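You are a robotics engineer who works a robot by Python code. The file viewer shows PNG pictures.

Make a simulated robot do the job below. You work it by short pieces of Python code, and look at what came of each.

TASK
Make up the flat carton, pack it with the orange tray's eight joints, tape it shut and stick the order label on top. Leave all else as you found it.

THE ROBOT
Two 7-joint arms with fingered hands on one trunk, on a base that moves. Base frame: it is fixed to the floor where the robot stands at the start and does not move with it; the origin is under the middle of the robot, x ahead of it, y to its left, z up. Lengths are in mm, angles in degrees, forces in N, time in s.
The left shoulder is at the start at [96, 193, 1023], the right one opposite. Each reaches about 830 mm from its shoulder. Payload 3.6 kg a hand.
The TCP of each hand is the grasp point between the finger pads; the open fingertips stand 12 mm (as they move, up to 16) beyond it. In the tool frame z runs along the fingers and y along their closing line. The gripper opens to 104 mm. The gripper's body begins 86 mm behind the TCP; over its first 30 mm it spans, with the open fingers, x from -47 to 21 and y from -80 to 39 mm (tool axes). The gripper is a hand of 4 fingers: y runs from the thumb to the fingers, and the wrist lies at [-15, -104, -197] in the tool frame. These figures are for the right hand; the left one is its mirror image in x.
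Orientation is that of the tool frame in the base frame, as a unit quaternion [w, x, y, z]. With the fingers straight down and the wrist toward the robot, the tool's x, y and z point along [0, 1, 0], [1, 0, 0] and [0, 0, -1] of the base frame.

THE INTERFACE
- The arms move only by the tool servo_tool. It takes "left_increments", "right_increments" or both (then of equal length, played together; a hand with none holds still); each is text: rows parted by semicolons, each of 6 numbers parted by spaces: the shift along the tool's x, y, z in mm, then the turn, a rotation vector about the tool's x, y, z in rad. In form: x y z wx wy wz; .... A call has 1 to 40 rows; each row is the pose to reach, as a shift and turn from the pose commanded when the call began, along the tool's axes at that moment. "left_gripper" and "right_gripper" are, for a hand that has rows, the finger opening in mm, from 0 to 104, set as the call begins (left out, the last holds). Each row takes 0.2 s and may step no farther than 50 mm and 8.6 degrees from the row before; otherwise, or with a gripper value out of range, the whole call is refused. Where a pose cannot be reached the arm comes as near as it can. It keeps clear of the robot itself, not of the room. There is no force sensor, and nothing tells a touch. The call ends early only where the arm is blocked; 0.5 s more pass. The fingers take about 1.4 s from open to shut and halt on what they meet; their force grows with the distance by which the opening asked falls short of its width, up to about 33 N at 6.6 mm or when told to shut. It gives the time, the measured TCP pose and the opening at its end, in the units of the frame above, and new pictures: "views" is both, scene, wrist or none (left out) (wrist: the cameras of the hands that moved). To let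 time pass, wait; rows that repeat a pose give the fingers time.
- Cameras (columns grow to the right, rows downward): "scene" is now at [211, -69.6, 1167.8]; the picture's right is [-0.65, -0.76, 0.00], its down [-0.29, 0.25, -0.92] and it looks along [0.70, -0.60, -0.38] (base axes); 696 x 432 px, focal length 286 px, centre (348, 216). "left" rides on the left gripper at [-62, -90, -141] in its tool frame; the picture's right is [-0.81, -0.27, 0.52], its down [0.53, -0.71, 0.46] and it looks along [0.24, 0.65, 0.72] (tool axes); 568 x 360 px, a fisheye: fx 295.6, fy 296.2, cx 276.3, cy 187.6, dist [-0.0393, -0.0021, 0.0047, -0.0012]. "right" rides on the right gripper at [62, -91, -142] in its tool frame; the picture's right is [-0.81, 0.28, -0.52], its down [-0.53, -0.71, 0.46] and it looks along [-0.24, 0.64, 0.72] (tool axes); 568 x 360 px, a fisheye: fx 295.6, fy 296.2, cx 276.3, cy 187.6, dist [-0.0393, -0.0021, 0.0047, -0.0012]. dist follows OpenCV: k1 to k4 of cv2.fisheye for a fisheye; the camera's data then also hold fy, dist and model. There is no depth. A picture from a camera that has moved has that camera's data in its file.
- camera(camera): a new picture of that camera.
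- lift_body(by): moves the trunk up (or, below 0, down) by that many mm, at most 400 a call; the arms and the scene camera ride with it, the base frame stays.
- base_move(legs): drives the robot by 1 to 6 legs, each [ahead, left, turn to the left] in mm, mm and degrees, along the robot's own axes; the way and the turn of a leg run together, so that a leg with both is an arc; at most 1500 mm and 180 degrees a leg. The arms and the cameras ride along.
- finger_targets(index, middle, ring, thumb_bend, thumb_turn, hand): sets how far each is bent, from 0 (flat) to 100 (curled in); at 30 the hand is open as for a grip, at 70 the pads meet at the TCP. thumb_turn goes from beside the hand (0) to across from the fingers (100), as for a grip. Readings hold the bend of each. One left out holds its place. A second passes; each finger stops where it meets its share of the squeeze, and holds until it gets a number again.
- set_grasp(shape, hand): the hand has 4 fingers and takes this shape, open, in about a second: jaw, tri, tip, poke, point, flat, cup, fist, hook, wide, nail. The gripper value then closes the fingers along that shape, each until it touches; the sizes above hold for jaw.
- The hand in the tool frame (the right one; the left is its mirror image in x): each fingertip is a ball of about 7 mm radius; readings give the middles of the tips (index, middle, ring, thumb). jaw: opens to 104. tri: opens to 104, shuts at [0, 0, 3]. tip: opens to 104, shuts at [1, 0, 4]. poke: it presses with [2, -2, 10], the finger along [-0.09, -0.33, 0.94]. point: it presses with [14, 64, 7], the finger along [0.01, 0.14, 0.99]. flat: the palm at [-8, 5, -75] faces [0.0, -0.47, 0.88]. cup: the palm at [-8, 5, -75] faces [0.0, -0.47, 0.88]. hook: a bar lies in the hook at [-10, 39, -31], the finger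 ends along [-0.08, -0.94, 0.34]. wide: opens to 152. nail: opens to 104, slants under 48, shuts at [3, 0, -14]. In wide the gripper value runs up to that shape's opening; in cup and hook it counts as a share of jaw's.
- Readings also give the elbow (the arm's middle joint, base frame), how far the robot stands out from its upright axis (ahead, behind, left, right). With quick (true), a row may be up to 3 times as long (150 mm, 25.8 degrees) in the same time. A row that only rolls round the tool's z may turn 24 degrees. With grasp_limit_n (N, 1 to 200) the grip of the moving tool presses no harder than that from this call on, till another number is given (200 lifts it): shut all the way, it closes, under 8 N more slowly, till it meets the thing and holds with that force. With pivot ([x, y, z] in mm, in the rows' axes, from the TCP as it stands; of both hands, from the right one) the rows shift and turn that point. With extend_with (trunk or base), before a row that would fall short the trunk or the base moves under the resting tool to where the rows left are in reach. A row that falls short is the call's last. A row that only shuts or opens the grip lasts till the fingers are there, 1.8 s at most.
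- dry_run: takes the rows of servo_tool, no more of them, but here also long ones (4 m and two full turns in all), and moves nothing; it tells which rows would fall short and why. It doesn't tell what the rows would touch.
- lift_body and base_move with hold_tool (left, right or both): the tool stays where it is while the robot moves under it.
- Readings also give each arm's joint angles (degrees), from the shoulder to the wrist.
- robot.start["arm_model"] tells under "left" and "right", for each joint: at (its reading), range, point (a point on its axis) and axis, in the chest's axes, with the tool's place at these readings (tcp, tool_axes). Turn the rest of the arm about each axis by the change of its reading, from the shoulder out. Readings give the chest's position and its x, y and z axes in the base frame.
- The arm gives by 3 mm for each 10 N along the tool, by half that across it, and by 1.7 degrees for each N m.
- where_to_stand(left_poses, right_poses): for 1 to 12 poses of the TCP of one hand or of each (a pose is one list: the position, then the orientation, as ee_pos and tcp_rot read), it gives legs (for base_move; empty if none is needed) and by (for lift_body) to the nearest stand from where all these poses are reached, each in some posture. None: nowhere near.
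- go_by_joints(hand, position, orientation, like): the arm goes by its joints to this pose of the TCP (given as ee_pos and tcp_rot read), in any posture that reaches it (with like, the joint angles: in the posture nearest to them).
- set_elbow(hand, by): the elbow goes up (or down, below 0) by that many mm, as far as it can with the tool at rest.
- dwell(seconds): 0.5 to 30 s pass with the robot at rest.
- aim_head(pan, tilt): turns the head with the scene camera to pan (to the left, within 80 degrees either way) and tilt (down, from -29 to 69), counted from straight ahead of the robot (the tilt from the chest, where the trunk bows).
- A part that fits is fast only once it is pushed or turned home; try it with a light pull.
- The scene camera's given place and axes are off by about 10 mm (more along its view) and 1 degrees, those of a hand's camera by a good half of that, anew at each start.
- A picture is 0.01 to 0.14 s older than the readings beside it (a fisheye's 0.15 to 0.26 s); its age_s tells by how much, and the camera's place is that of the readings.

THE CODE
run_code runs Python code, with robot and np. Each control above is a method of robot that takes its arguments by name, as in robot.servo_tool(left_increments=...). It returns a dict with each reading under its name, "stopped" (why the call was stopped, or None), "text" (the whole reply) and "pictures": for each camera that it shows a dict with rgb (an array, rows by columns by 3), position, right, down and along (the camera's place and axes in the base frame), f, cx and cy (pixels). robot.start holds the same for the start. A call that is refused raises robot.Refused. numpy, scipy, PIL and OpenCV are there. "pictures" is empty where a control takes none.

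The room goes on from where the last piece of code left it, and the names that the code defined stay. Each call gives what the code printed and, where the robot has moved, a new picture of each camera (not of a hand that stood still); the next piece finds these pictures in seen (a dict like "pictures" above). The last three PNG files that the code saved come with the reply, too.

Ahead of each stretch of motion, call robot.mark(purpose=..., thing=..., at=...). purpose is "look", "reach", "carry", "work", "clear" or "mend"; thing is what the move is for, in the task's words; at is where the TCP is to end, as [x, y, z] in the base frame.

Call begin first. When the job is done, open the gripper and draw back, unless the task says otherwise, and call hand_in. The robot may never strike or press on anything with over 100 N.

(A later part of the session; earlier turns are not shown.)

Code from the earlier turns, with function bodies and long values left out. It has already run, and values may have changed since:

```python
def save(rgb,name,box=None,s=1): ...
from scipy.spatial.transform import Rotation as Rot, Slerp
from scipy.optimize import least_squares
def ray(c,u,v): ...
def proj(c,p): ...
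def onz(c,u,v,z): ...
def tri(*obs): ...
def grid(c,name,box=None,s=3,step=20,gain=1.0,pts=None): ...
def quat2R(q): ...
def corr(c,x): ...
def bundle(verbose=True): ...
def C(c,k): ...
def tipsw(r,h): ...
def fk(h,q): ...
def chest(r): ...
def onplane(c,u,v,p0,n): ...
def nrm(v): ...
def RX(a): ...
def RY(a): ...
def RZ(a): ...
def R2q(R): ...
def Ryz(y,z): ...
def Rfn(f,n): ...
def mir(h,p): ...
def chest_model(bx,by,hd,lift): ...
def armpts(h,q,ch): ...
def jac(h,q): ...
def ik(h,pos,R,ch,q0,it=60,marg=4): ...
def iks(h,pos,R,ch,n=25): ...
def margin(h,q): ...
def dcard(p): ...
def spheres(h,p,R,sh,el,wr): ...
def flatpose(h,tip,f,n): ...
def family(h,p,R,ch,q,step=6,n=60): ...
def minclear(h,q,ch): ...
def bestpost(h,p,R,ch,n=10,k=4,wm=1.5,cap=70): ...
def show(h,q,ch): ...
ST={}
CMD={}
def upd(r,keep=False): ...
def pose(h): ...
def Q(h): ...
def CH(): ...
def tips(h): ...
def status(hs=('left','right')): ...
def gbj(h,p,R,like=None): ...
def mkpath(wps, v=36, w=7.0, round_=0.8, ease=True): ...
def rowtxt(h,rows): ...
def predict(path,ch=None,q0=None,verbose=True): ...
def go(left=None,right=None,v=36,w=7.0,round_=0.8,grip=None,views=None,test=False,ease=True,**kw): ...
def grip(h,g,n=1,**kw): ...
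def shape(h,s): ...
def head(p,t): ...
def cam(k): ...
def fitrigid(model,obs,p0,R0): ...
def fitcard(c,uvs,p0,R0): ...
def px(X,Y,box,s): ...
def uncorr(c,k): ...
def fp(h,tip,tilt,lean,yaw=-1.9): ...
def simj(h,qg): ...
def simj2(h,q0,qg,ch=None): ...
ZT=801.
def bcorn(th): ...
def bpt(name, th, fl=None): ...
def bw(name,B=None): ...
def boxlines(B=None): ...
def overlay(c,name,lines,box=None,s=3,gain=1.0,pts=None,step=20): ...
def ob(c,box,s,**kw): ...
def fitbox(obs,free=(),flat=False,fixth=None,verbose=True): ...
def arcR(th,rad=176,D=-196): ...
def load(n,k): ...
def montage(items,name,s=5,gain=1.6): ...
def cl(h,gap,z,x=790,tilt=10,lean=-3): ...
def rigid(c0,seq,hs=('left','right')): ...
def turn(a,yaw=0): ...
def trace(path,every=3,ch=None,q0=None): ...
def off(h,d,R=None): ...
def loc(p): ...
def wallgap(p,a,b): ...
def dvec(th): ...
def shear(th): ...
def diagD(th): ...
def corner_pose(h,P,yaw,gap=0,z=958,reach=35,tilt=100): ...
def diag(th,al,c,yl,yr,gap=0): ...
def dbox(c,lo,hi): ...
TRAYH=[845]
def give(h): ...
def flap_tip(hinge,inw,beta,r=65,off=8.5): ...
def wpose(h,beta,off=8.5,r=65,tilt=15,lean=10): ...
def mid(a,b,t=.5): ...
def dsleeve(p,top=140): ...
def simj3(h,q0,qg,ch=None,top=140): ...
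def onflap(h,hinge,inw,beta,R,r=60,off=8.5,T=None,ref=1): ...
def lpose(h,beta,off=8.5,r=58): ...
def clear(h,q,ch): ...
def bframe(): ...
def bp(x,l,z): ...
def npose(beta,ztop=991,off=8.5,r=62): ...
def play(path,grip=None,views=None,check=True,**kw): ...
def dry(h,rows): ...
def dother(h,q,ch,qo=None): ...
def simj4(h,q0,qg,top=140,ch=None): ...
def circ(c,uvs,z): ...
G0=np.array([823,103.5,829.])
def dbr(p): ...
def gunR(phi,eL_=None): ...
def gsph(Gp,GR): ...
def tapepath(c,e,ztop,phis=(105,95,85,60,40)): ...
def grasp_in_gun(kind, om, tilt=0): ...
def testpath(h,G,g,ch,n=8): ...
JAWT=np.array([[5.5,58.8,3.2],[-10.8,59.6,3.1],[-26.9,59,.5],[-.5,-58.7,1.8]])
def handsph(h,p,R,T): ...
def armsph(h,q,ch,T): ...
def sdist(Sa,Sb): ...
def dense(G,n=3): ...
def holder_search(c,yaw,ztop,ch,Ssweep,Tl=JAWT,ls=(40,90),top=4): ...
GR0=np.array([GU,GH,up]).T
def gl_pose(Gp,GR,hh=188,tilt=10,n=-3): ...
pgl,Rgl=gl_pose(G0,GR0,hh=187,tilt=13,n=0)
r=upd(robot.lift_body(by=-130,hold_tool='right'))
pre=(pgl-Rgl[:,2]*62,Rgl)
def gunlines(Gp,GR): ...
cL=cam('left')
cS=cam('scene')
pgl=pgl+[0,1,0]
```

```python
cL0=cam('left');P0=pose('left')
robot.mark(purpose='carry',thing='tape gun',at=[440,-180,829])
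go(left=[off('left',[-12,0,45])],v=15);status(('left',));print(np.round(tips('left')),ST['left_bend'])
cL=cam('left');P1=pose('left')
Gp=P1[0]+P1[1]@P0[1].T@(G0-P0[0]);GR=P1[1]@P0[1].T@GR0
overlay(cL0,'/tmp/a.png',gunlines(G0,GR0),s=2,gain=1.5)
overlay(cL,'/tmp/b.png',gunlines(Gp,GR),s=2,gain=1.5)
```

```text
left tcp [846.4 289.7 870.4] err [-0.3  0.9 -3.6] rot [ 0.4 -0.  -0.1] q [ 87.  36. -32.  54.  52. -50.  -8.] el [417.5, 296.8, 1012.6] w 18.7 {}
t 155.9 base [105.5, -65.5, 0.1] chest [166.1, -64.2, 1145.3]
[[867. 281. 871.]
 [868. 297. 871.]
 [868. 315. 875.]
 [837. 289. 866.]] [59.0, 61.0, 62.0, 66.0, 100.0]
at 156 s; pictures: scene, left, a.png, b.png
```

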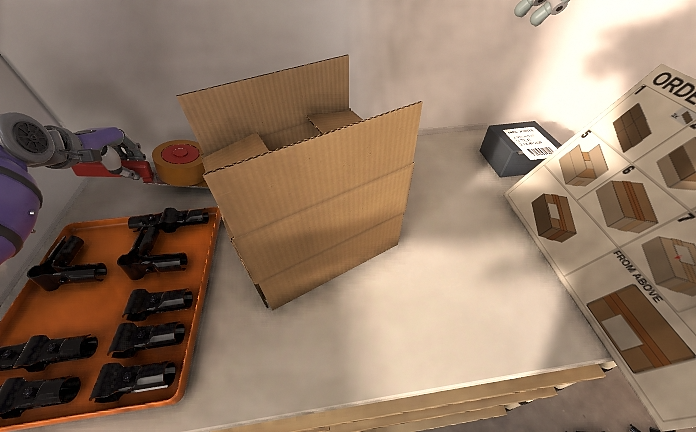

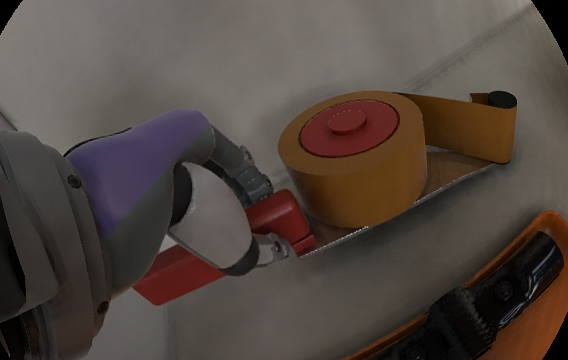

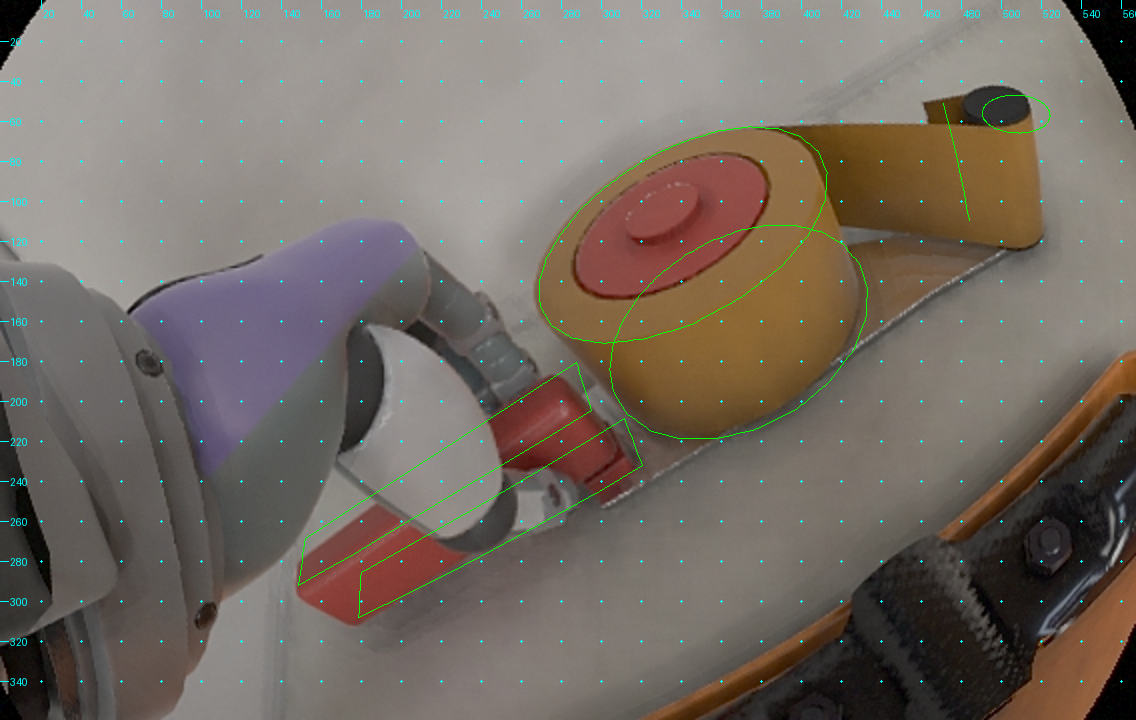

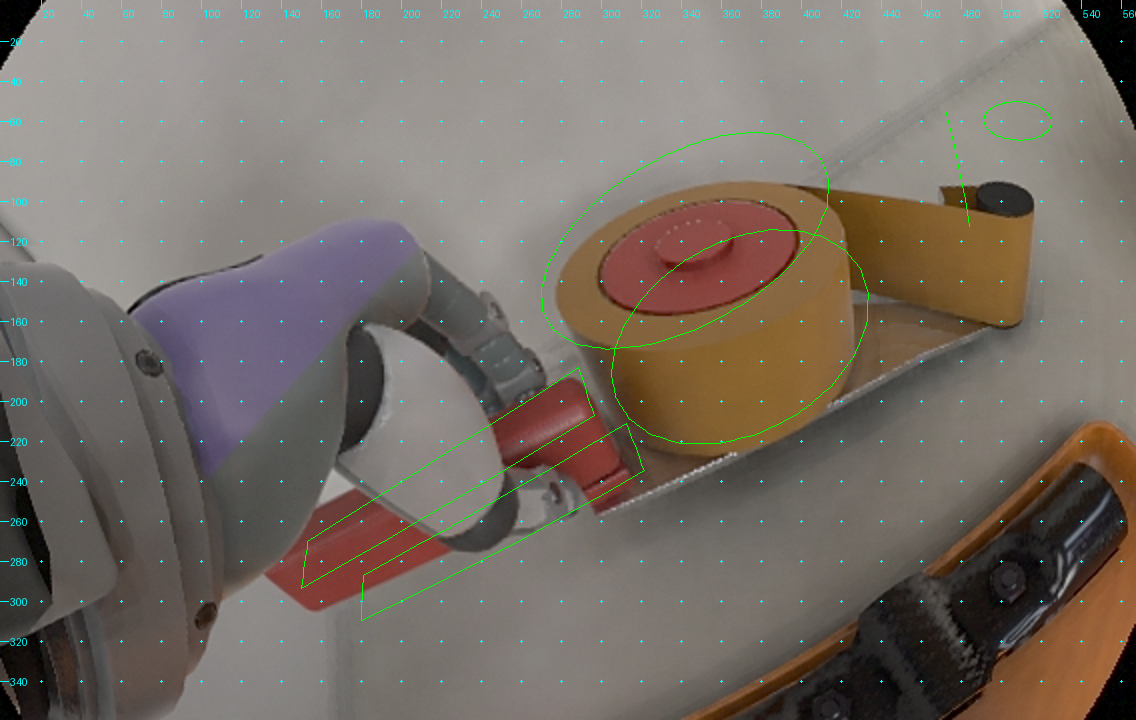

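```python
f=lambda X,Y:(X/2-.5,Y/2-.5)
A={'roller':((997,103),854),'hub':((672,226),858),'plate':((603,505),803),'hend':((352,624),814)}
Bq={'roller':(1005,198),'hub':(698,256),'plate':(598,512),'hend':(315,610)}
W={k:onz(cL0,*f(*v[0]),v[1]) for k,v in A.items()};print({k:np.round(GR0.T@(v-G0),1) for k,v in W.items()})
def res(x):
    R=Rot.from_rotvec(x[:3]).as_matrix();r=[]
    for k in W: r+=list(proj(cL,P0[0]+x[3:]+R@(W[k]-P0[0]))-np.array(f(*Bq[k])))
    return np.r_[r,(x[3:]-(P1[0]-P0[0]))*.3]
s=least_squares(res,np.r_[0,0,0,P1[0]-P0[0]]);print(np.round(np.degrees(s.x[:3]),1),np.round(s.x[3:],1),np.round(s.fun,1))
Rr_=Rot.from_rotvec(s.x[:3]).as_matrix()
for nme,pt in (('roller bottom',(0,-12,-28)),('roll far bottom',(108,110,-25)),('plate',(0,176,-28))): print(nme,np.round(P0[0]+s.x[3:]+Rr_@(G0+GR0@np.array(pt)-P0[0])))
```

```text
{'roller': array([ 9.3, -0.8, 25. ]), 'hub': array([ 42.9, 112.8,  29. ]), 'plate': array([  8.4, 181.6, -26. ]), 'hend': array([  3.4, 296.4, -15. ])}
[11.3 -3.9  1.6] [-8.3  0.  41.4] [-0.4 -0.6  1.8  0.2 -1.9  0.1  0.5  0.2  0.4 -0.1 -0.3]
roller bottom [822. 100. 802.]
roll far bottom [938. 210. 835.]
plate [835. 284. 840.]
at 156 s; pictures: none, as the robot has not moved
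```

```python
def roll_pose(h,Gp,GR,om=0,tilt=0,n=0):
    y=np.array([np.cos(np.radians(om)),np.sin(np.radians(om)),0]);R=GR@Ryz(y,[0,0,-1])@RX(-tilt)
    return Gp+GR@np.array([54,110,n])-R@mir(h,[-5.5,0,2]),R
for lift in (120,100,80):
  ch=chest_model(105.5,-65.5,0,lift);ch=(ch[0]+CH()[0]-chest_model(105.5,-65.5,0,120)[0],ch[1])
  q,e=ik('right',*CMD['right'],ch,Q('right'));print('lift',lift,round(e),end='');show('right',q,ch)
  for om in (0,-15):
    for tilt in (5,9):
      p,R=roll_pose('left',G0+[-12,8,0],GR0,om,tilt);q,e=ik('left',p,R,ch,Q('left'));print(om,tilt,np.round(p),round(e),'box',round(min(dsleeve(c)-r for c,r,n in spheres('left',*armpts('left',q,ch)))),end='');show('left',q,ch)
```

```text
lift 120 0    right [ 108.   53.  -23.   97.  103. -107.  126.] el [ 382. -500. 1135.] marg 8 {'card': (72, 'fore')}
0 5 [875. 210. 831.] 0 box 74    left [ 93.  20. -38.  31.  47. -49.  -8.] el [ 468.  218. 1038.] marg 29 {'bwall': (70, 'palm'), 'table': (83, 'palm'), 'tray': (62, 'palm')}
0 9 [875. 210. 831.] 0 box 69    left [ 88.  23. -37.  40.  46. -47.  -4.] el [ 454.  235. 1018.] marg 38 {'bwall': (76, 'palm'), 'table': (83, 'palm'), 'tray': (56, 'palm')}
-15 5 [874. 210. 831.] 13 box 88    left [ 98.  19. -42.  17.  69. -48. -38.] el [ 478.  209. 1064.] marg 15 {'bwall': (74, 'palm'), 'table': (82, 'palm'), 'tray': (60, 'palm')}
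-15 9 [874. 210. 831.] 0 box 94    left [ 96.  19. -34.  20.  66. -47. -40.] el [ 473.  217. 1053.] marg 18 {'bwall': (74, 'palm'), 'table': (83, 'palm'), 'tray': (58, 'palm')}
lift 100 0    right [ 114.   52.  -24.   95.  104. -110.  128.] el [ 393. -494. 1128.] marg 5 {'card': (74, 'fore')}
0 5 [875. 210. 831.] 0 box 75    left [ 94.  23. -38.  39.  46. -53.  -4.] el [ 467.  232. 1014.] marg 37 {'bwall': (69, 'palm'), 'table': (83, 'palm'), 'tray': (62, 'palm')}
0 9 [875. 210. 831.] 0 box 69    left [ 89.  25. -37.  46.  44. -51.  -1.] el [454. 246. 997.] marg 44 {'bwall': (76, 'palm'), 'table': (83, 'palm'), 'tray': (56, 'palm')}
-15 5 [874. 210. 831.] 0 box 95    left [101.  19. -36.  20.  63. -52. -36.] el [ 483.  215. 1048.] marg 18 {'bwall': (68, 'palm'), 'table': (83, 'palm'), 'tray': (64, 'palm')}
-15 9 [874. 210. 831.] 0 box 94    left [ 94.  24. -35.  33.  63. -51. -31.] el [ 467.  238. 1020.] marg 31 {'bwall': (74, 'palm'), 'table': (83, 'palm'), 'tray': (58, 'palm')}
lift 80 0    right [ 121.   51.  -26.   92.  105. -111.  129.] el [ 400. -492. 1124.] marg 4 {'card': (75, 'fore')}
0 5 [875. 210. 831.] 0 box 75    left [ 95.  25. -37.  44.  45. -57.  -1.] el [468. 243. 994.] marg 42 {'bwall': (69, 'palm'), 'table': (83, 'palm'), 'tray': (62, 'palm')}
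0 9 [875. 210. 831.] 0 box 69    left [ 91.  27. -37.  51.  44. -54.   2.] el [456. 255. 978.] marg 49 {'bwall': (76, 'palm'), 'table': (83, 'palm'), 'tray': (56, 'palm')}
-15 5 [874. 210. 831.] 0 box 95    left [100.  23. -37.  32.  61. -57. -28.] el [ 478.  235. 1016.] marg 30 {'bwall': (68, 'palm'), 'table': (83, 'palm'), 'tray': (64, 'palm')}
-15 9 [874. 210. 831.] 0 box 94    left [ 95.  26. -35.  40.  61. -54. -26.] el [466. 250. 997.] marg 38 {'bwall': (74, 'palm'), 'table': (83, 'palm'), 'tray': (58, 'palm')}
at 156 s; pictures: none, as the robot has not moved
```

```python
robot.mark(purpose='mend',thing='tape gun',at=[843,291,830])
go(left=[(np.array([843,291,830.]),Rgl)],v=15);status(('left',))
grip('left',50)
pr,Rr0=roll_pose('left',G0+[-10,2,0],RZ(3)@GR0,0,6)
go(left=[off('left',[-5,0,52]),(pr+[-6,12,62],Rr0)],v=30,grip={'left':80})
shape('left','wide');status(('left',));print(np.round(tips('left')),ST['left_fingertips'])
cL=cam('left');overlay(cL,'/tmp/a.png',gunlines(G0+[-3,0,0],RZ(4)@GR0),s=2,gain=1.5)
cS=cam('scene');overlay(cS,'/tmp/b.png',gunlines(G0+[-3,0,0],RZ(4)@GR0),box=(70,120,250,220),s=6,gain=1.3)
```

```text
left tcp [845.8 291.4 850.4] err [ 2.8  0.4 20.4] rot [-0.8 -2.1  0.3] q [ 83.  35. -30.  53.  53. -45.  -9.] el [406.3, 296.8, 999.1] w 16.5 {'tray': (61, 'palm')}
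t 157.3 base [105.4, -65.5, 0.1] chest [163.9, -65.2, 1147.5]
left tcp [866.6 218.9 892.5] err [ 0.6 -0.2 -0.5] rot [-0.1  0.1  0.1] q [ 96.  26. -36.  48.  42. -59.   3.] el [455.4, 251.8, 1036.3] w 150.1 {}
t 161.6 base [105.5, -65.5, 0.1] chest [167.3, -63.8, 1146.5]
[[947. 209. 915.]
 [948. 227. 913.]
 [946. 244. 914.]
 [783. 224. 898.]] [[-5.7, 82.2, -14.0], [11.6, 82.3, -12.2], [28.7, 80.1, -13.6], [0.7, -82.9, -14.5]]
at 162 s; pictures: scene, left, a.png, b.png
```

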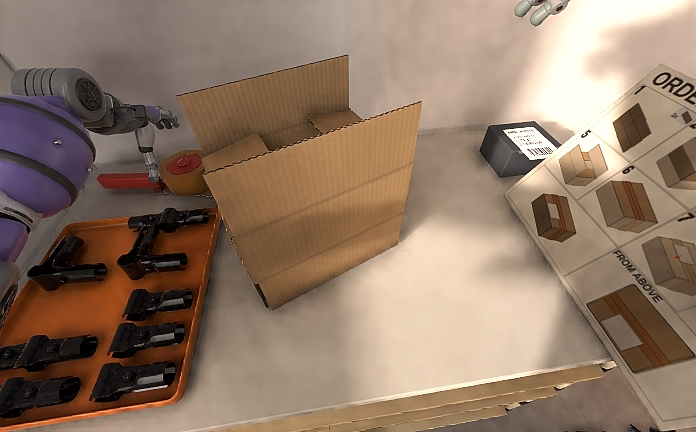

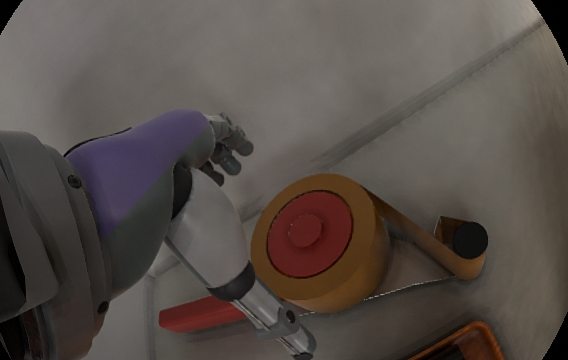

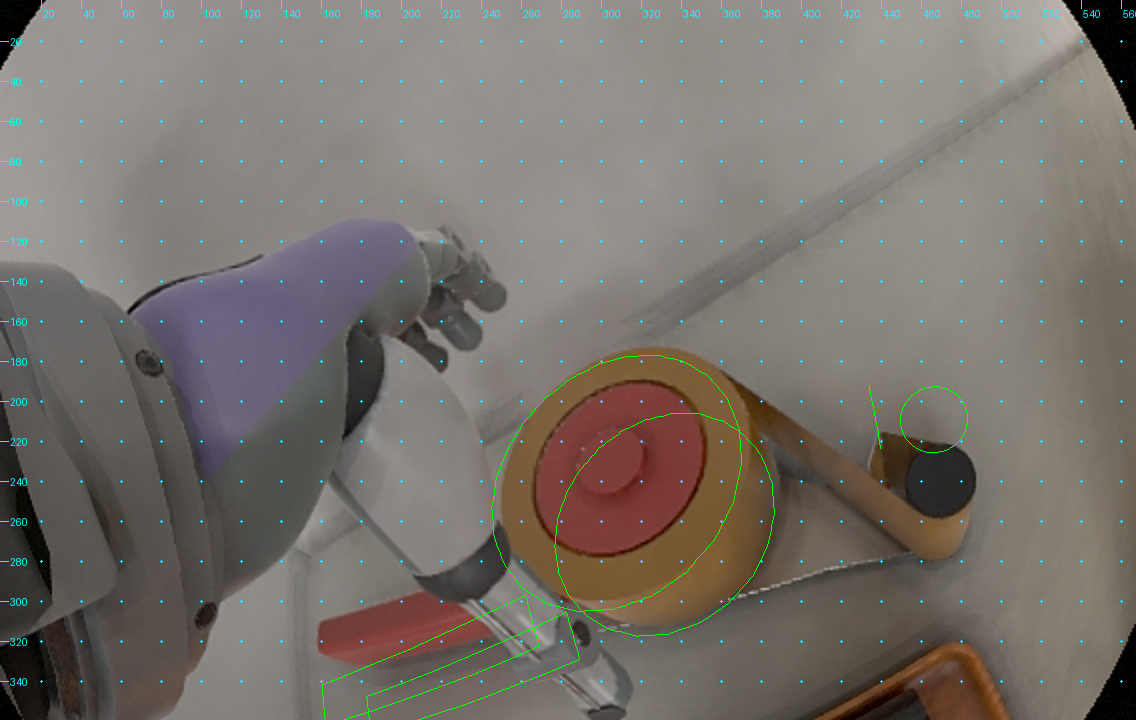

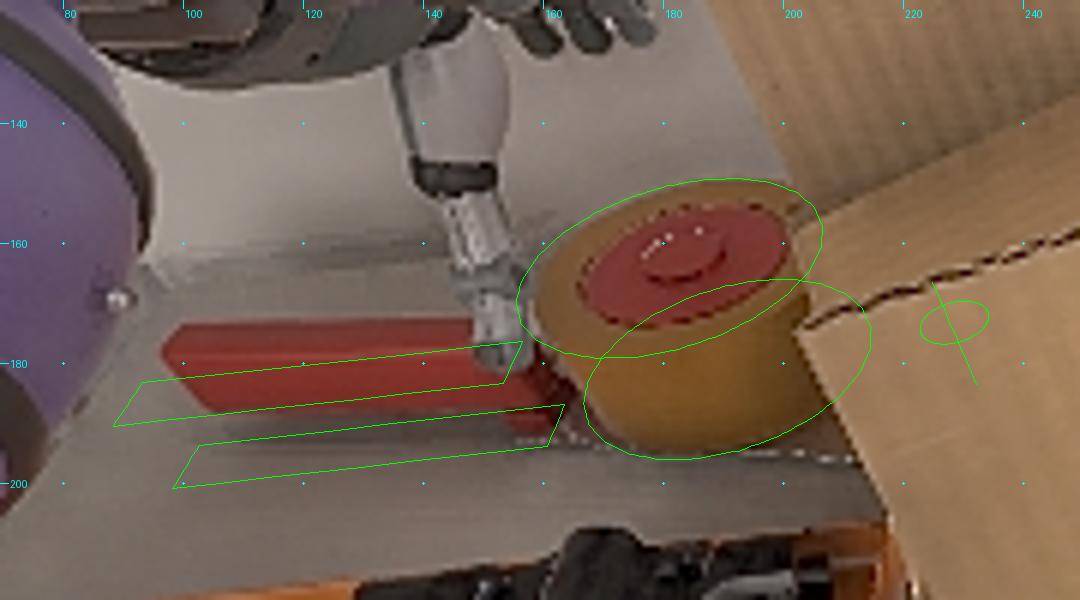

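```python
ring=[(640,347),(700,362),(738,410),(744,470),(715,545),(660,590),(600,600),(505,500),(520,430),(570,372)]
grid(cL,'/tmp/a.png',box=(140,150,500,350),s=4,gain=1.6,step=10)
print(np.round(onz(cL,*f(941,480),854),1))
```

```text
[801.7 114.5 854. ]
at 162 s; pictures: a.png
```

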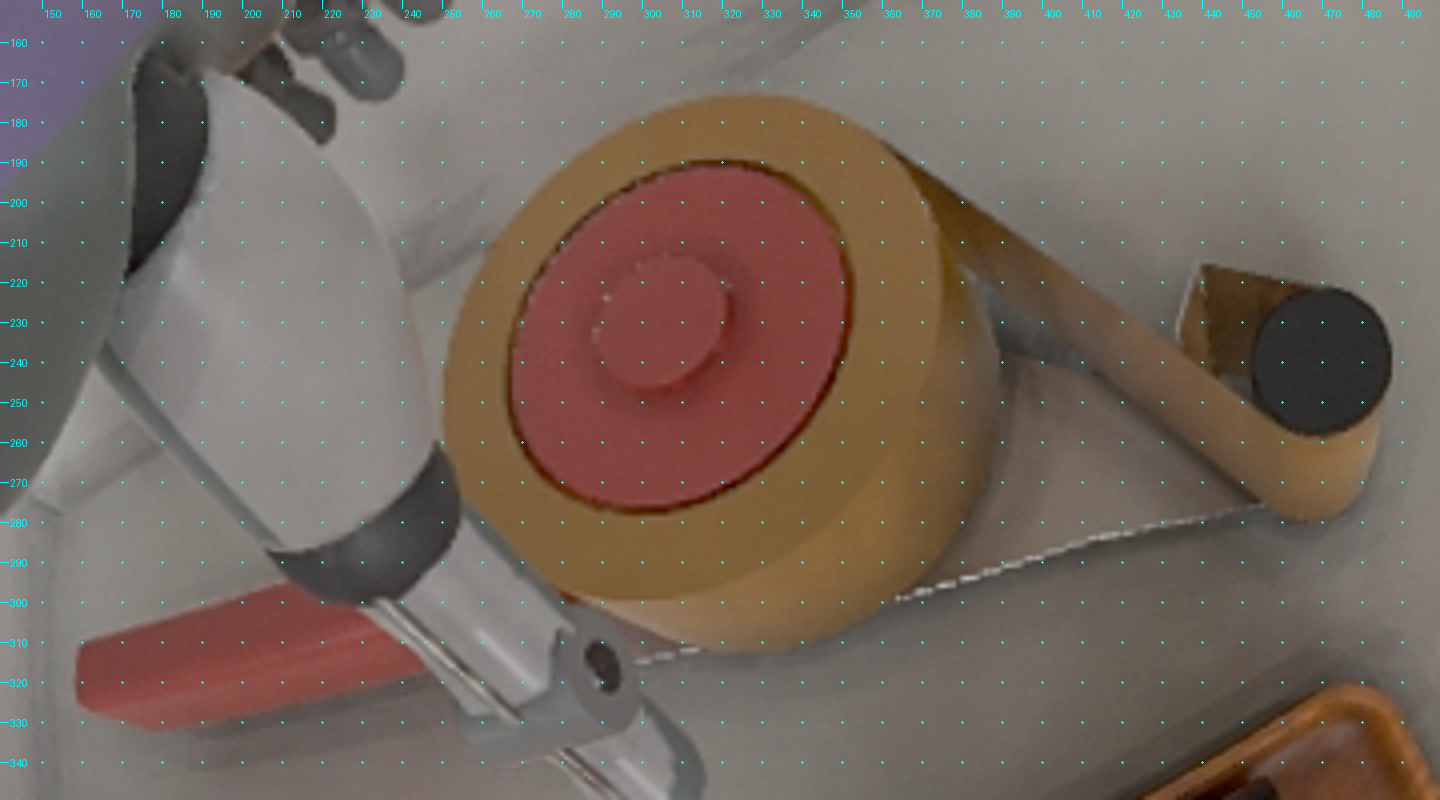

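```python
bx=(140,150,500,350)
ring=[px(*p,bx,4) for p in [(750,94),(860,128),(925,200),(941,280),(920,400),(860,495),(760,572),(660,598),(560,585),(444,400),(480,255),(560,168),(650,112)]]
hub=[px(*p,bx,4) for p in [(720,160),(810,195),(853,290),(820,400),(740,485),(645,514),(545,470),(507,380),(545,250),(620,187)]]
rol=[px(*p,bx,4) for p in [(1325,287),(1392,360),(1320,435),(1252,365),(1372,308),(1370,412),(1272,415),(1275,310)]]
for z in (851,854,857): print(z,np.round(circ(cL,ring,z),1),np.round(circ(cL,hub,z),1),np.round(circ(cL,rol,z),1))
low=[px(*p,bx,4) for p in [(1000,365),(985,470),(930,565),(850,630),(765,654),(700,648)]]
print(np.round(circ(cL,low,804),1))
print('blade',np.round(onz(cL,*px(1203,264,bx,4),854),1),np.round(onz(cL,*px(1178,330,bx,4),854),1))
print('plate',np.round(onz(cL,*px(640,662,bx,4),803),1),np.round(onz(cL,*px(1262,506,bx,4),803),1))
```

```text
851 [881.8 207.5  54.7] [882.3 207.7  38. ] [802.7 113.6  12.2]
854 [879.5 206.8  53.8] [880.  206.9  37.4] [801.7 114.4  12. ]
857 [877.3 206.   52.9] [877.7 206.2  36.7] [800.8 115.2  11.8]
[880.3 207.6  54.1]
blade [828.1 120.7 854. ] [821.2 130.7 854. ]
plate [842.7 256.  803. ] [800.7 127.7 803. ]
at 162 s; pictures: none, as the robot has not moved
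```

```python
def gun_from(rc,ro,z=829):
    d=np.array(rc[:2])-np.array(ro[:2]);a=np.degrees(np.arctan2(d[1],d[0]))-np.degrees(np.arctan2(110,54));GR=RZ(a)
    return np.array([rc[0],rc[1],z])-GR@np.array([54,110,0.]),GR
Gp,GR=gun_from((880,207.2),(801.7,114.4));print(np.round(Gp,1),np.round(GR[:,1],3))
pr,Rr0=roll_pose('left',Gp,GR,9,5,n=-1);print(np.round(pr))
robot.mark(purpose='reach',thing='tape gun',at=[float(x) for x in pr])
go(left=[(pr-Rr0[:,2]*40,Rr0),(pr,Rr0)],v=20,grip={'left':132});status(('left',));print(np.round(tips('left')))
if np.linalg.norm(pose('left')[0]-pr)<5:
    grip('left',0);status(('left',));print(np.round(tips('left')),ST['left_bend'])
```

```text
[801.  113.5 829. ] [0.2 1.  0. ]
[879. 202. 830.]
left tcp [879.2 201.7 828.5] err [-0.1 -0.  -1.5] rot [-0.2 -0.1  0.3] q [ 97.  18. -35.  28.  44. -48.  -7.] el [473.7, 208.1, 1040.4] w 132.4 {'bwall': (65, 'palm'), 'tray': (61, 'palm')}
t 163.3 base [105.5, -65.5, 0.1] chest [167.4, -63.9, 1146.5]
[[949. 190. 841.]
 [953. 207. 839.]
 [954. 224. 843.]
 [805. 208. 829.]]
left tcp [879.1 202.1 828.5] err [-0.2  0.4 -1.5] rot [-0.2 -0.3  0.3] q [ 97.  18. -35.  28.  44. -48.  -7.] el [471.6, 206.4, 1036.9] w 122.1 {'bwall': (65, 'palm'), 'tray': (62, 'palm')}
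t 164.4 base [105.5, -65.5, 0.1] chest [167.3, -63.8, 1146.5]
[[945. 191. 836.]
 [940. 209. 829.]
 [940. 224. 834.]
 [806. 208. 828.]] [26.0, 29.0, 30.0, 0.0, 100.0]
at 165 s; pictures: scene, left
```

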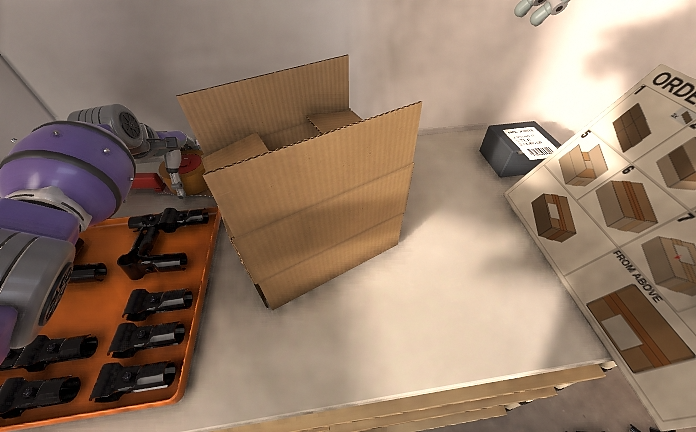

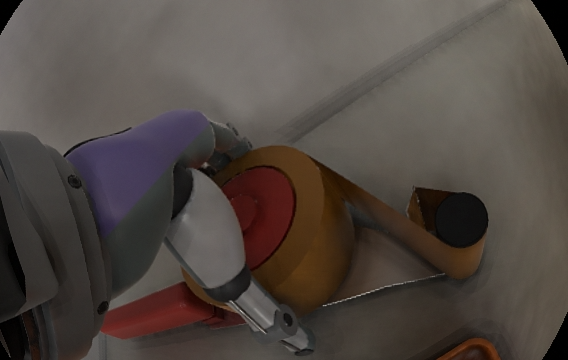

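```python
cL=cam('left');overlay(cL,'/tmp/a.png',gunlines(Gp,GR),box=(150,100,400,360),s=4,gain=1.8,pts=list(tips('left')))
cS=cam('scene');overlay(cS,'/tmp/b.png',gunlines(Gp,GR),box=(120,120,240,220),s=8,gain=1.5,pts=list(tips('left')))
print(ST['left_fingertips'])
```

```text
[[-5.6, 67.3, -1.4], [11.5, 59.8, 4.5], [26.6, 59.1, 0.2], [0.1, -72.9, -6.3]]
at 165 s; pictures: a.png, b.png
```

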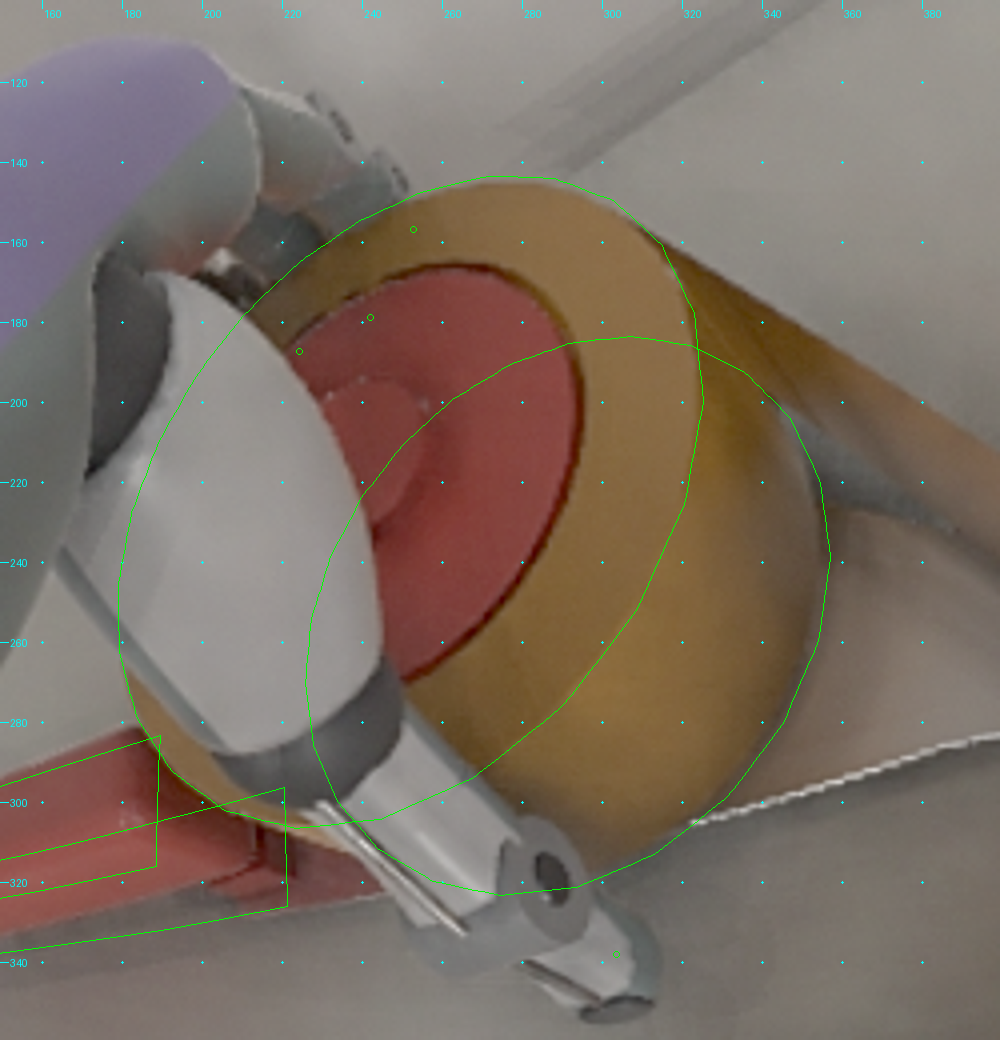

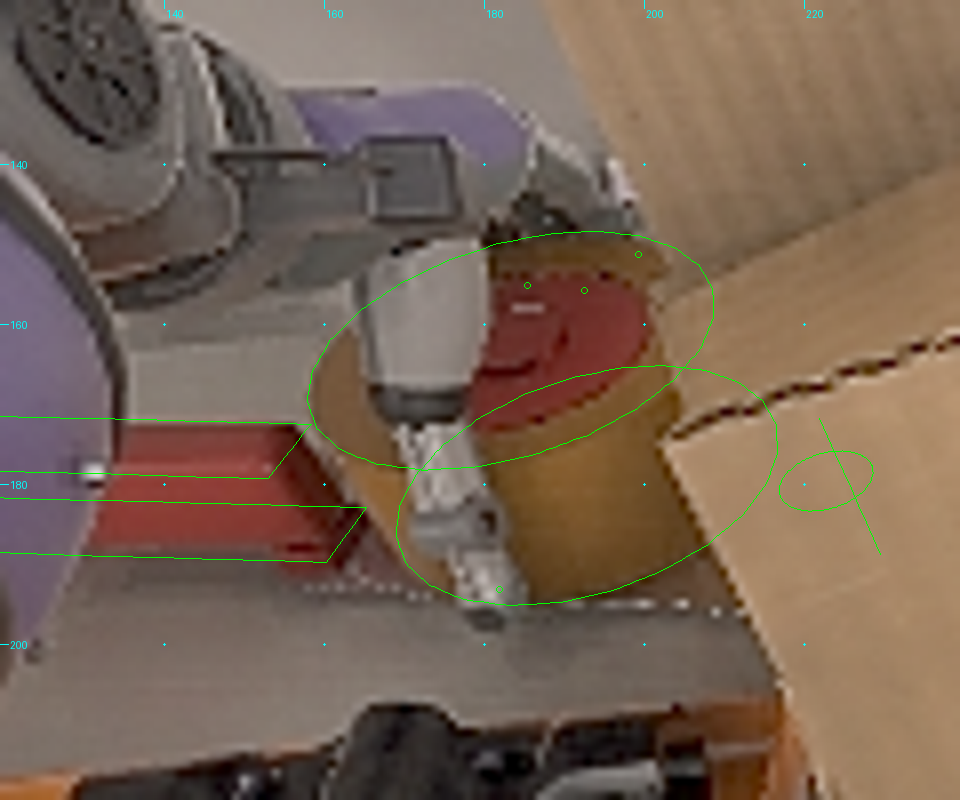

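```python
pr,Rr0=roll_pose('left',Gp,GR,9,15,n=1.5);print(np.round(pr,1))
robot.mark(purpose='reach',thing='tape gun',at=[float(x) for x in pr])
grip('left',134)
go(left=[(pr,Rr0)],w=4);status(('left',));print(np.round(tips('left')))
if np.linalg.norm(pose('left')[0]-pr)<5:
    grip('left',0);status(('left',));print(np.round(tips('left')),ST['left_bend'],ST['left_fingertips'])
cL=cam('left');overlay(cL,'/tmp/a.png',gunlines(Gp,GR),box=(150,100,500,360),s=3,gain=1.8,pts=list(tips('left')))
cS=cam('scene');overlay(cS,'/tmp/b.png',gunlines(Gp,GR),box=(120,120,240,220),s=8,gain=1.5,pts=list(tips('left')))
```

```text
[879.  201.8 832.4]
left tcp [878.7 201.9 831.2] err [-0.3  0.1 -1.2] rot [-0.2 -0.1  0.3] q [ 87.  25. -37.  48.  41. -41.   4.] el [440.3, 242.9, 996.0] w 133.8 {'tray': (47, 'palm')}
t 166.9 base [105.5, -65.5, 0.1] chest [166.9, -63.9, 1147.1]
[[947. 191. 857.]
 [950. 207. 855.]
 [949. 224. 859.]
 [804. 208. 819.]]
left tcp [878.9 201.5 831.4] err [-0.1 -0.3 -1. ] rot [-0.2 -0.1  0.3] q [ 87.  25. -37.  48.  41. -41.   3.] el [440.3, 242.9, 996.0] w 110.7 {'tray': (48, 'palm')}
t 168.4 base [105.5, -65.5, 0.1] chest [166.9, -64.0, 1147.1]
[[938. 190. 847.]
 [939. 208. 843.]
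 [937. 225. 846.]
 [822. 206. 815.]] [29.0, 29.0, 32.0, 38.0, 97.0] [[-6.3, 62.2, 0.3], [10.9, 60.4, 4.2], [28.5, 57.4, 0.7], [0.2, -59.7, 1.1]]
at 168 s; pictures: scene, left, a.png, b.png
```

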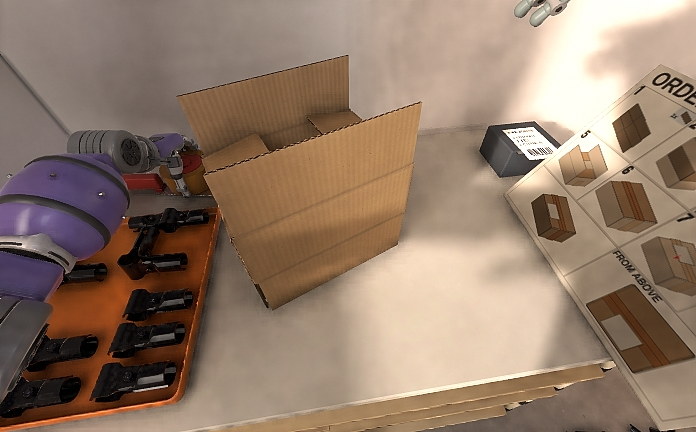

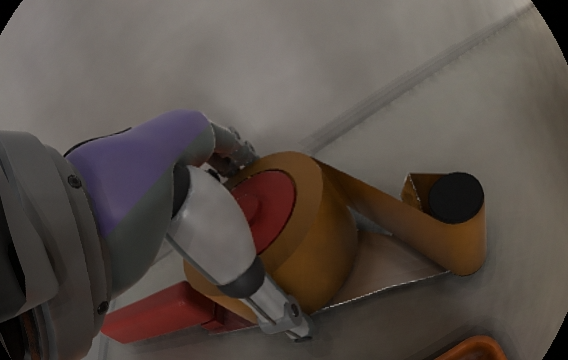

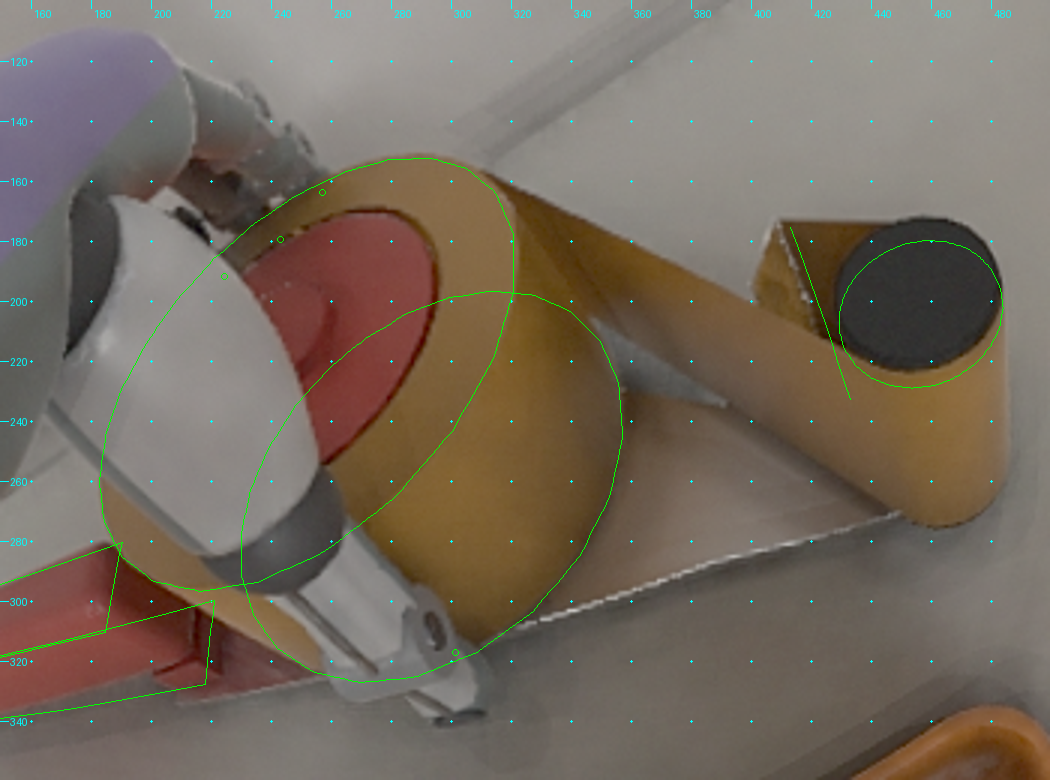

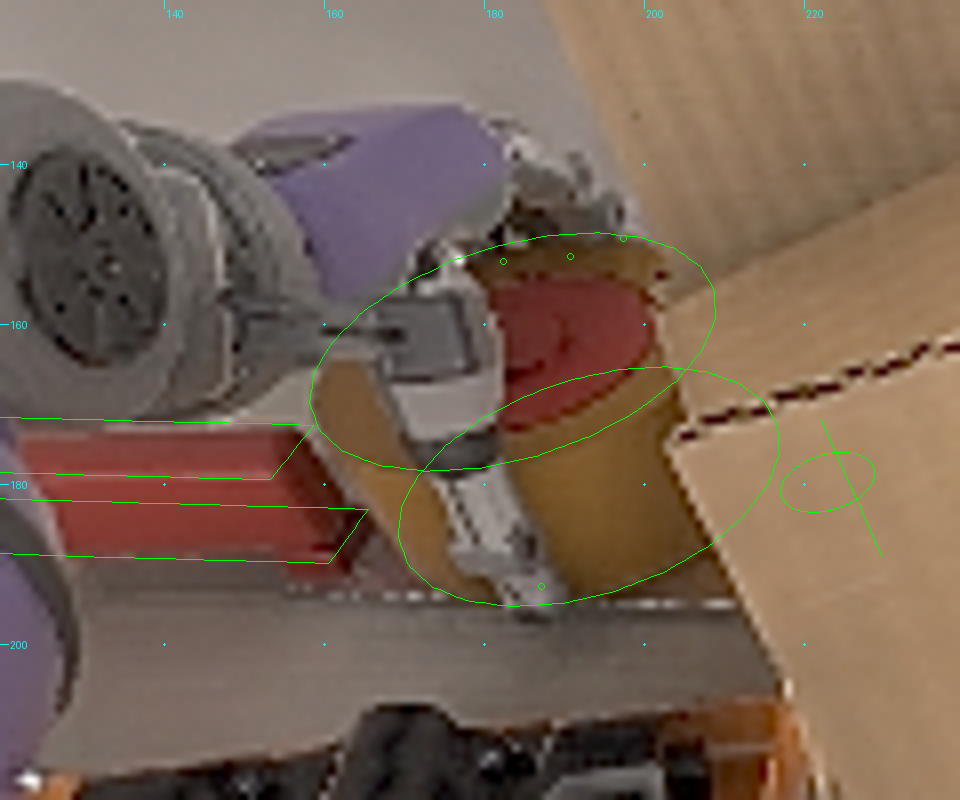

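```python
cL0=cL;P0=pose('left')
robot.mark(purpose='carry',thing='tape gun',at=[470,-250,831])
go(left=[off('left',[-4,0,25])],v=10);status(('left',));print(np.round(tips('left')),ST['left_bend'],ST['left_fingertips'])
cL=cam('left')
a=cL0['rgb'].astype(float);b=cL['rgb'].astype(float)
save((255*((a+b)/510)**(1/1.6)).astype(np.uint8),'/tmp/a.png',box=(90,100,510,360),s=3)
```

```text
left tcp [874.  202.9 856.2] err [-1.   1.1 -1.2] rot [-0.3 -0.   0.5] q [ 88.  27. -37.  53.  40. -46.   6.] el [435.5, 253.2, 1001.7] w 101.6 {}
t 169.8 base [105.5, -65.5, 0.1] chest [167.3, -63.9, 1147.1]
[[935. 192. 874.]
 [935. 209. 869.]
 [929. 226. 871.]
 [819. 206. 840.]] [28.0, 29.0, 33.0, 39.0, 97.0] [[-5.8, 63.9, -1.0], [10.6, 61.4, 3.1], [27.7, 55.5, -0.7], [-1.0, -57.7, 1.7]]
at 170 s; pictures: scene, left, a.png
```

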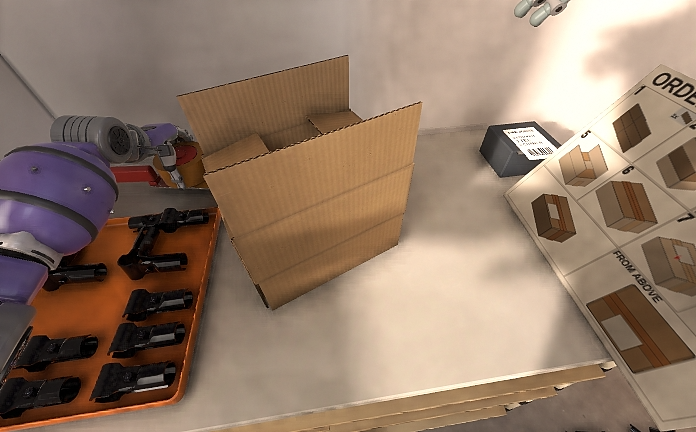

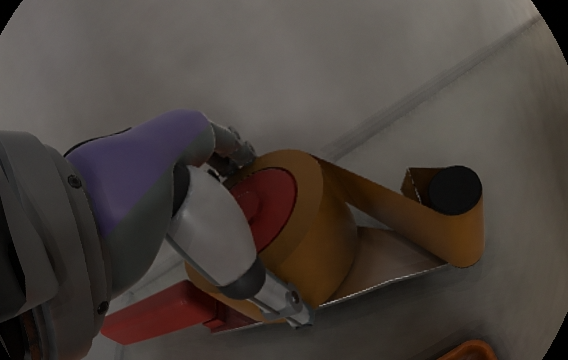

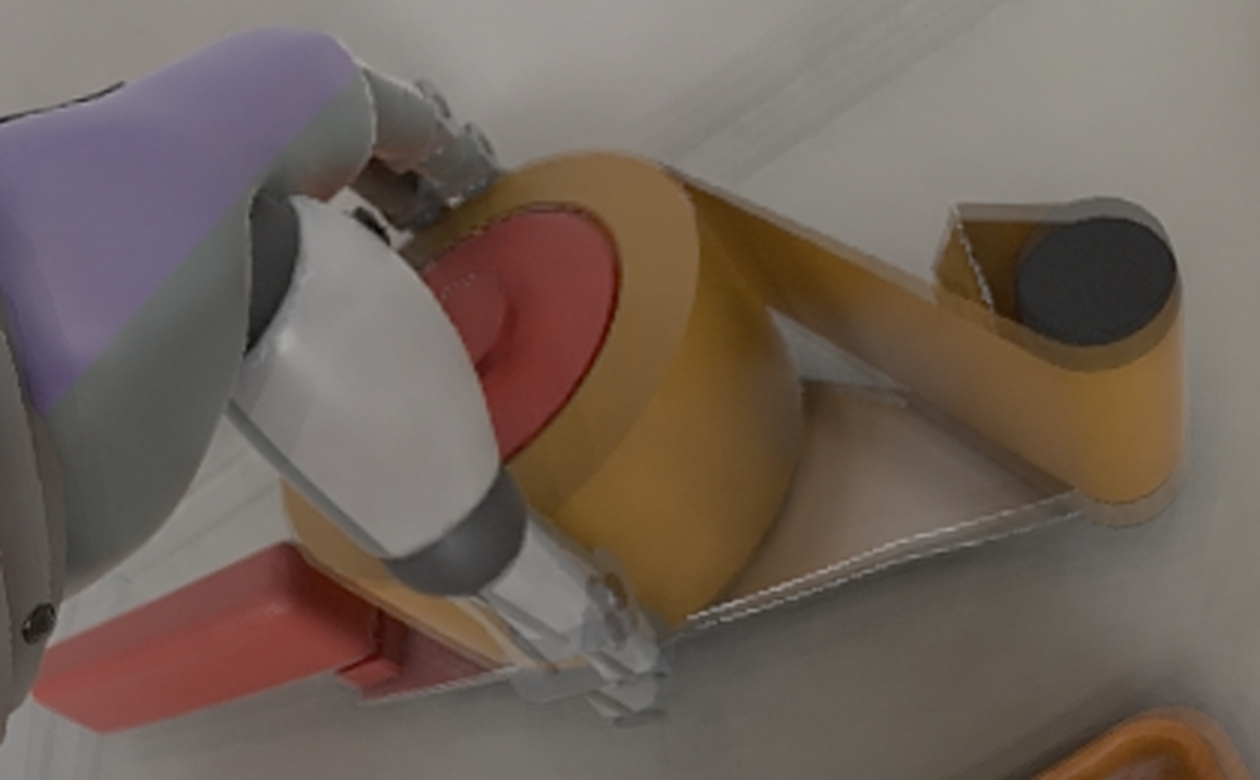

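```python
GIN={'left':(P0[1].T@(Gp-P0[0]),P0[1].T@GR)}
def hand_for(h,Gp,GR):
    R=GR@GIN[h][1].T;return Gp-R@GIN[h][0],R
def gun_of(h,p,R): return p+R@GIN[h][0],R@GIN[h][1]
def gat(rc,yaw): GR=RZ(yaw);return np.array(rc,float)-GR@np.array([54,110,0.]),GR
def gclear(path,h,top=140):
    W={}
    for i,(p,R) in enumerate(path[h]):
        for c,r,n in gsph(*gun_of(h,p,R)):
            for k,v in (('box',dsleeve(c,top)-r),('tray',dbox(c,[410,140,ZT],[785,445,TRAYH[0]])-r),('card',dcard(c)-r),('wall',min(494-0.028*c[0]-c[1],972+0.028*c[1]-c[0])-r)):
                if v<W.get(k,(999,))[0]: W[k]=(round(v),i)
    return W
def armbox(path,h,top=140,ch=None,T=JAWT):
    ch=ch or CH();q=Q(h);w=(999,);o=(999,)
    for i,(p,R) in enumerate(path[h]):
        q,e=ik(h,p,R,ch,q,it=20,marg=1)
        w=min(w,min((round(dsleeve(c,top)-r),n,i) for c,r,n in armsph(h,q,ch,T)));o=min(o,dother(h,q,ch)+(i,))
    return w,o
wl=[hand_for('left',*gat(c,y)) for c,y in [((860,215,905),-14),((640,270,915),-20),((480,230,915),-28),((430,60,905),-30),((440,-110,885),-20),((475,-250,850),-4)]]
path=go(left=wl,v=34,w=5,test=True);print(gclear(path,'left'),armbox(path,'left'))
trace(path,every=4)
```

```text
pred left 30 rows err 97.5 marg 1 q [ 111.  -21. -108.  102.   37. -112.  127.] {'lwall': (-11, 'fore', 17), 'sill': (-23, 'fore', 7)}
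dry: left hand would fall short: row 14, 15, 16, 17, 18, 19, 20, 21, 22, 23, 24, 25, 26, 27, 28, 29, 30 (row 14: joint 4 at its end (1 is at the shoulder); short by 12.0 mm and 0.0 degrees; another posture of the arm reaches the last pose; with extend_with the robot looks for a place from which the rows are in reach)
left fingertips at the last pose, as now bent (base frame): [[537.0, -256.0, 870.0], [533.0, -239.0, 865.0], [526.0, -223.0, 866.0], [421.0, -262.0, 835.0]]
{'box': (32, 20), 'tray': (13, 1), 'card': (102, 29), 'wall': (21, 8)} ((-15, 'fore', 26), (49, 'fore', 'upper', 29))
0 0.2    left [ 88.  28. -37.  56.  40. -47.   7.] el [ 435.  260. 1003.] marg 51 {'bwall': (88, 'palm'), 'tray': (78, 'palm')}
4 0.0    left [ 75.  46. -31.  89.  44. -59.  16.] el [364. 341. 992.] marg 55 {'lwall': (85, 'fore'), 'sill': (72, 'fore'), 'tray': (96, 'fore')}
8 0.2    left [ 47.  72. -17. 116.  55. -49.  26.] el [ 241.  424. 1047.] marg 28 {'lwall': (6, 'fore'), 'sill': (-22, 'fore')}
12 0.0    left [ 54. 111. -49. 140.  23. -20.  74.] el [ 166.  428. 1227.] marg 4 {'lwall': (3, 'fore'), 'sill': (97, 'fore')}
16 62.2    left [ 61. 102. -55. 143.  50. -19.  45.] el [ 177.  439. 1182.] marg 1 {'lwall': (-8, 'fore'), 'sill': (81, 'fore')}
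20 87.7    left [ 102.   31.  -87.  143.   37. -106.   86.] el [ 454.  263. 1048.] marg 1 {}
24 0.0    left [ 117.    1. -111.  140.   32. -114.  127.] el [ 496.  109. 1108.] marg 1 {}
28 0.0    left [ 111.  -19. -108.  104.   37. -112.  127.] el [ 464.   -2. 1082.] marg 3 {}
29 0.2    left [ 111.  -21. -108.  102.   37. -112.  127.] el [ 460.   -8. 1080.] marg 2 {}
at 170 s; pictures: scene
```

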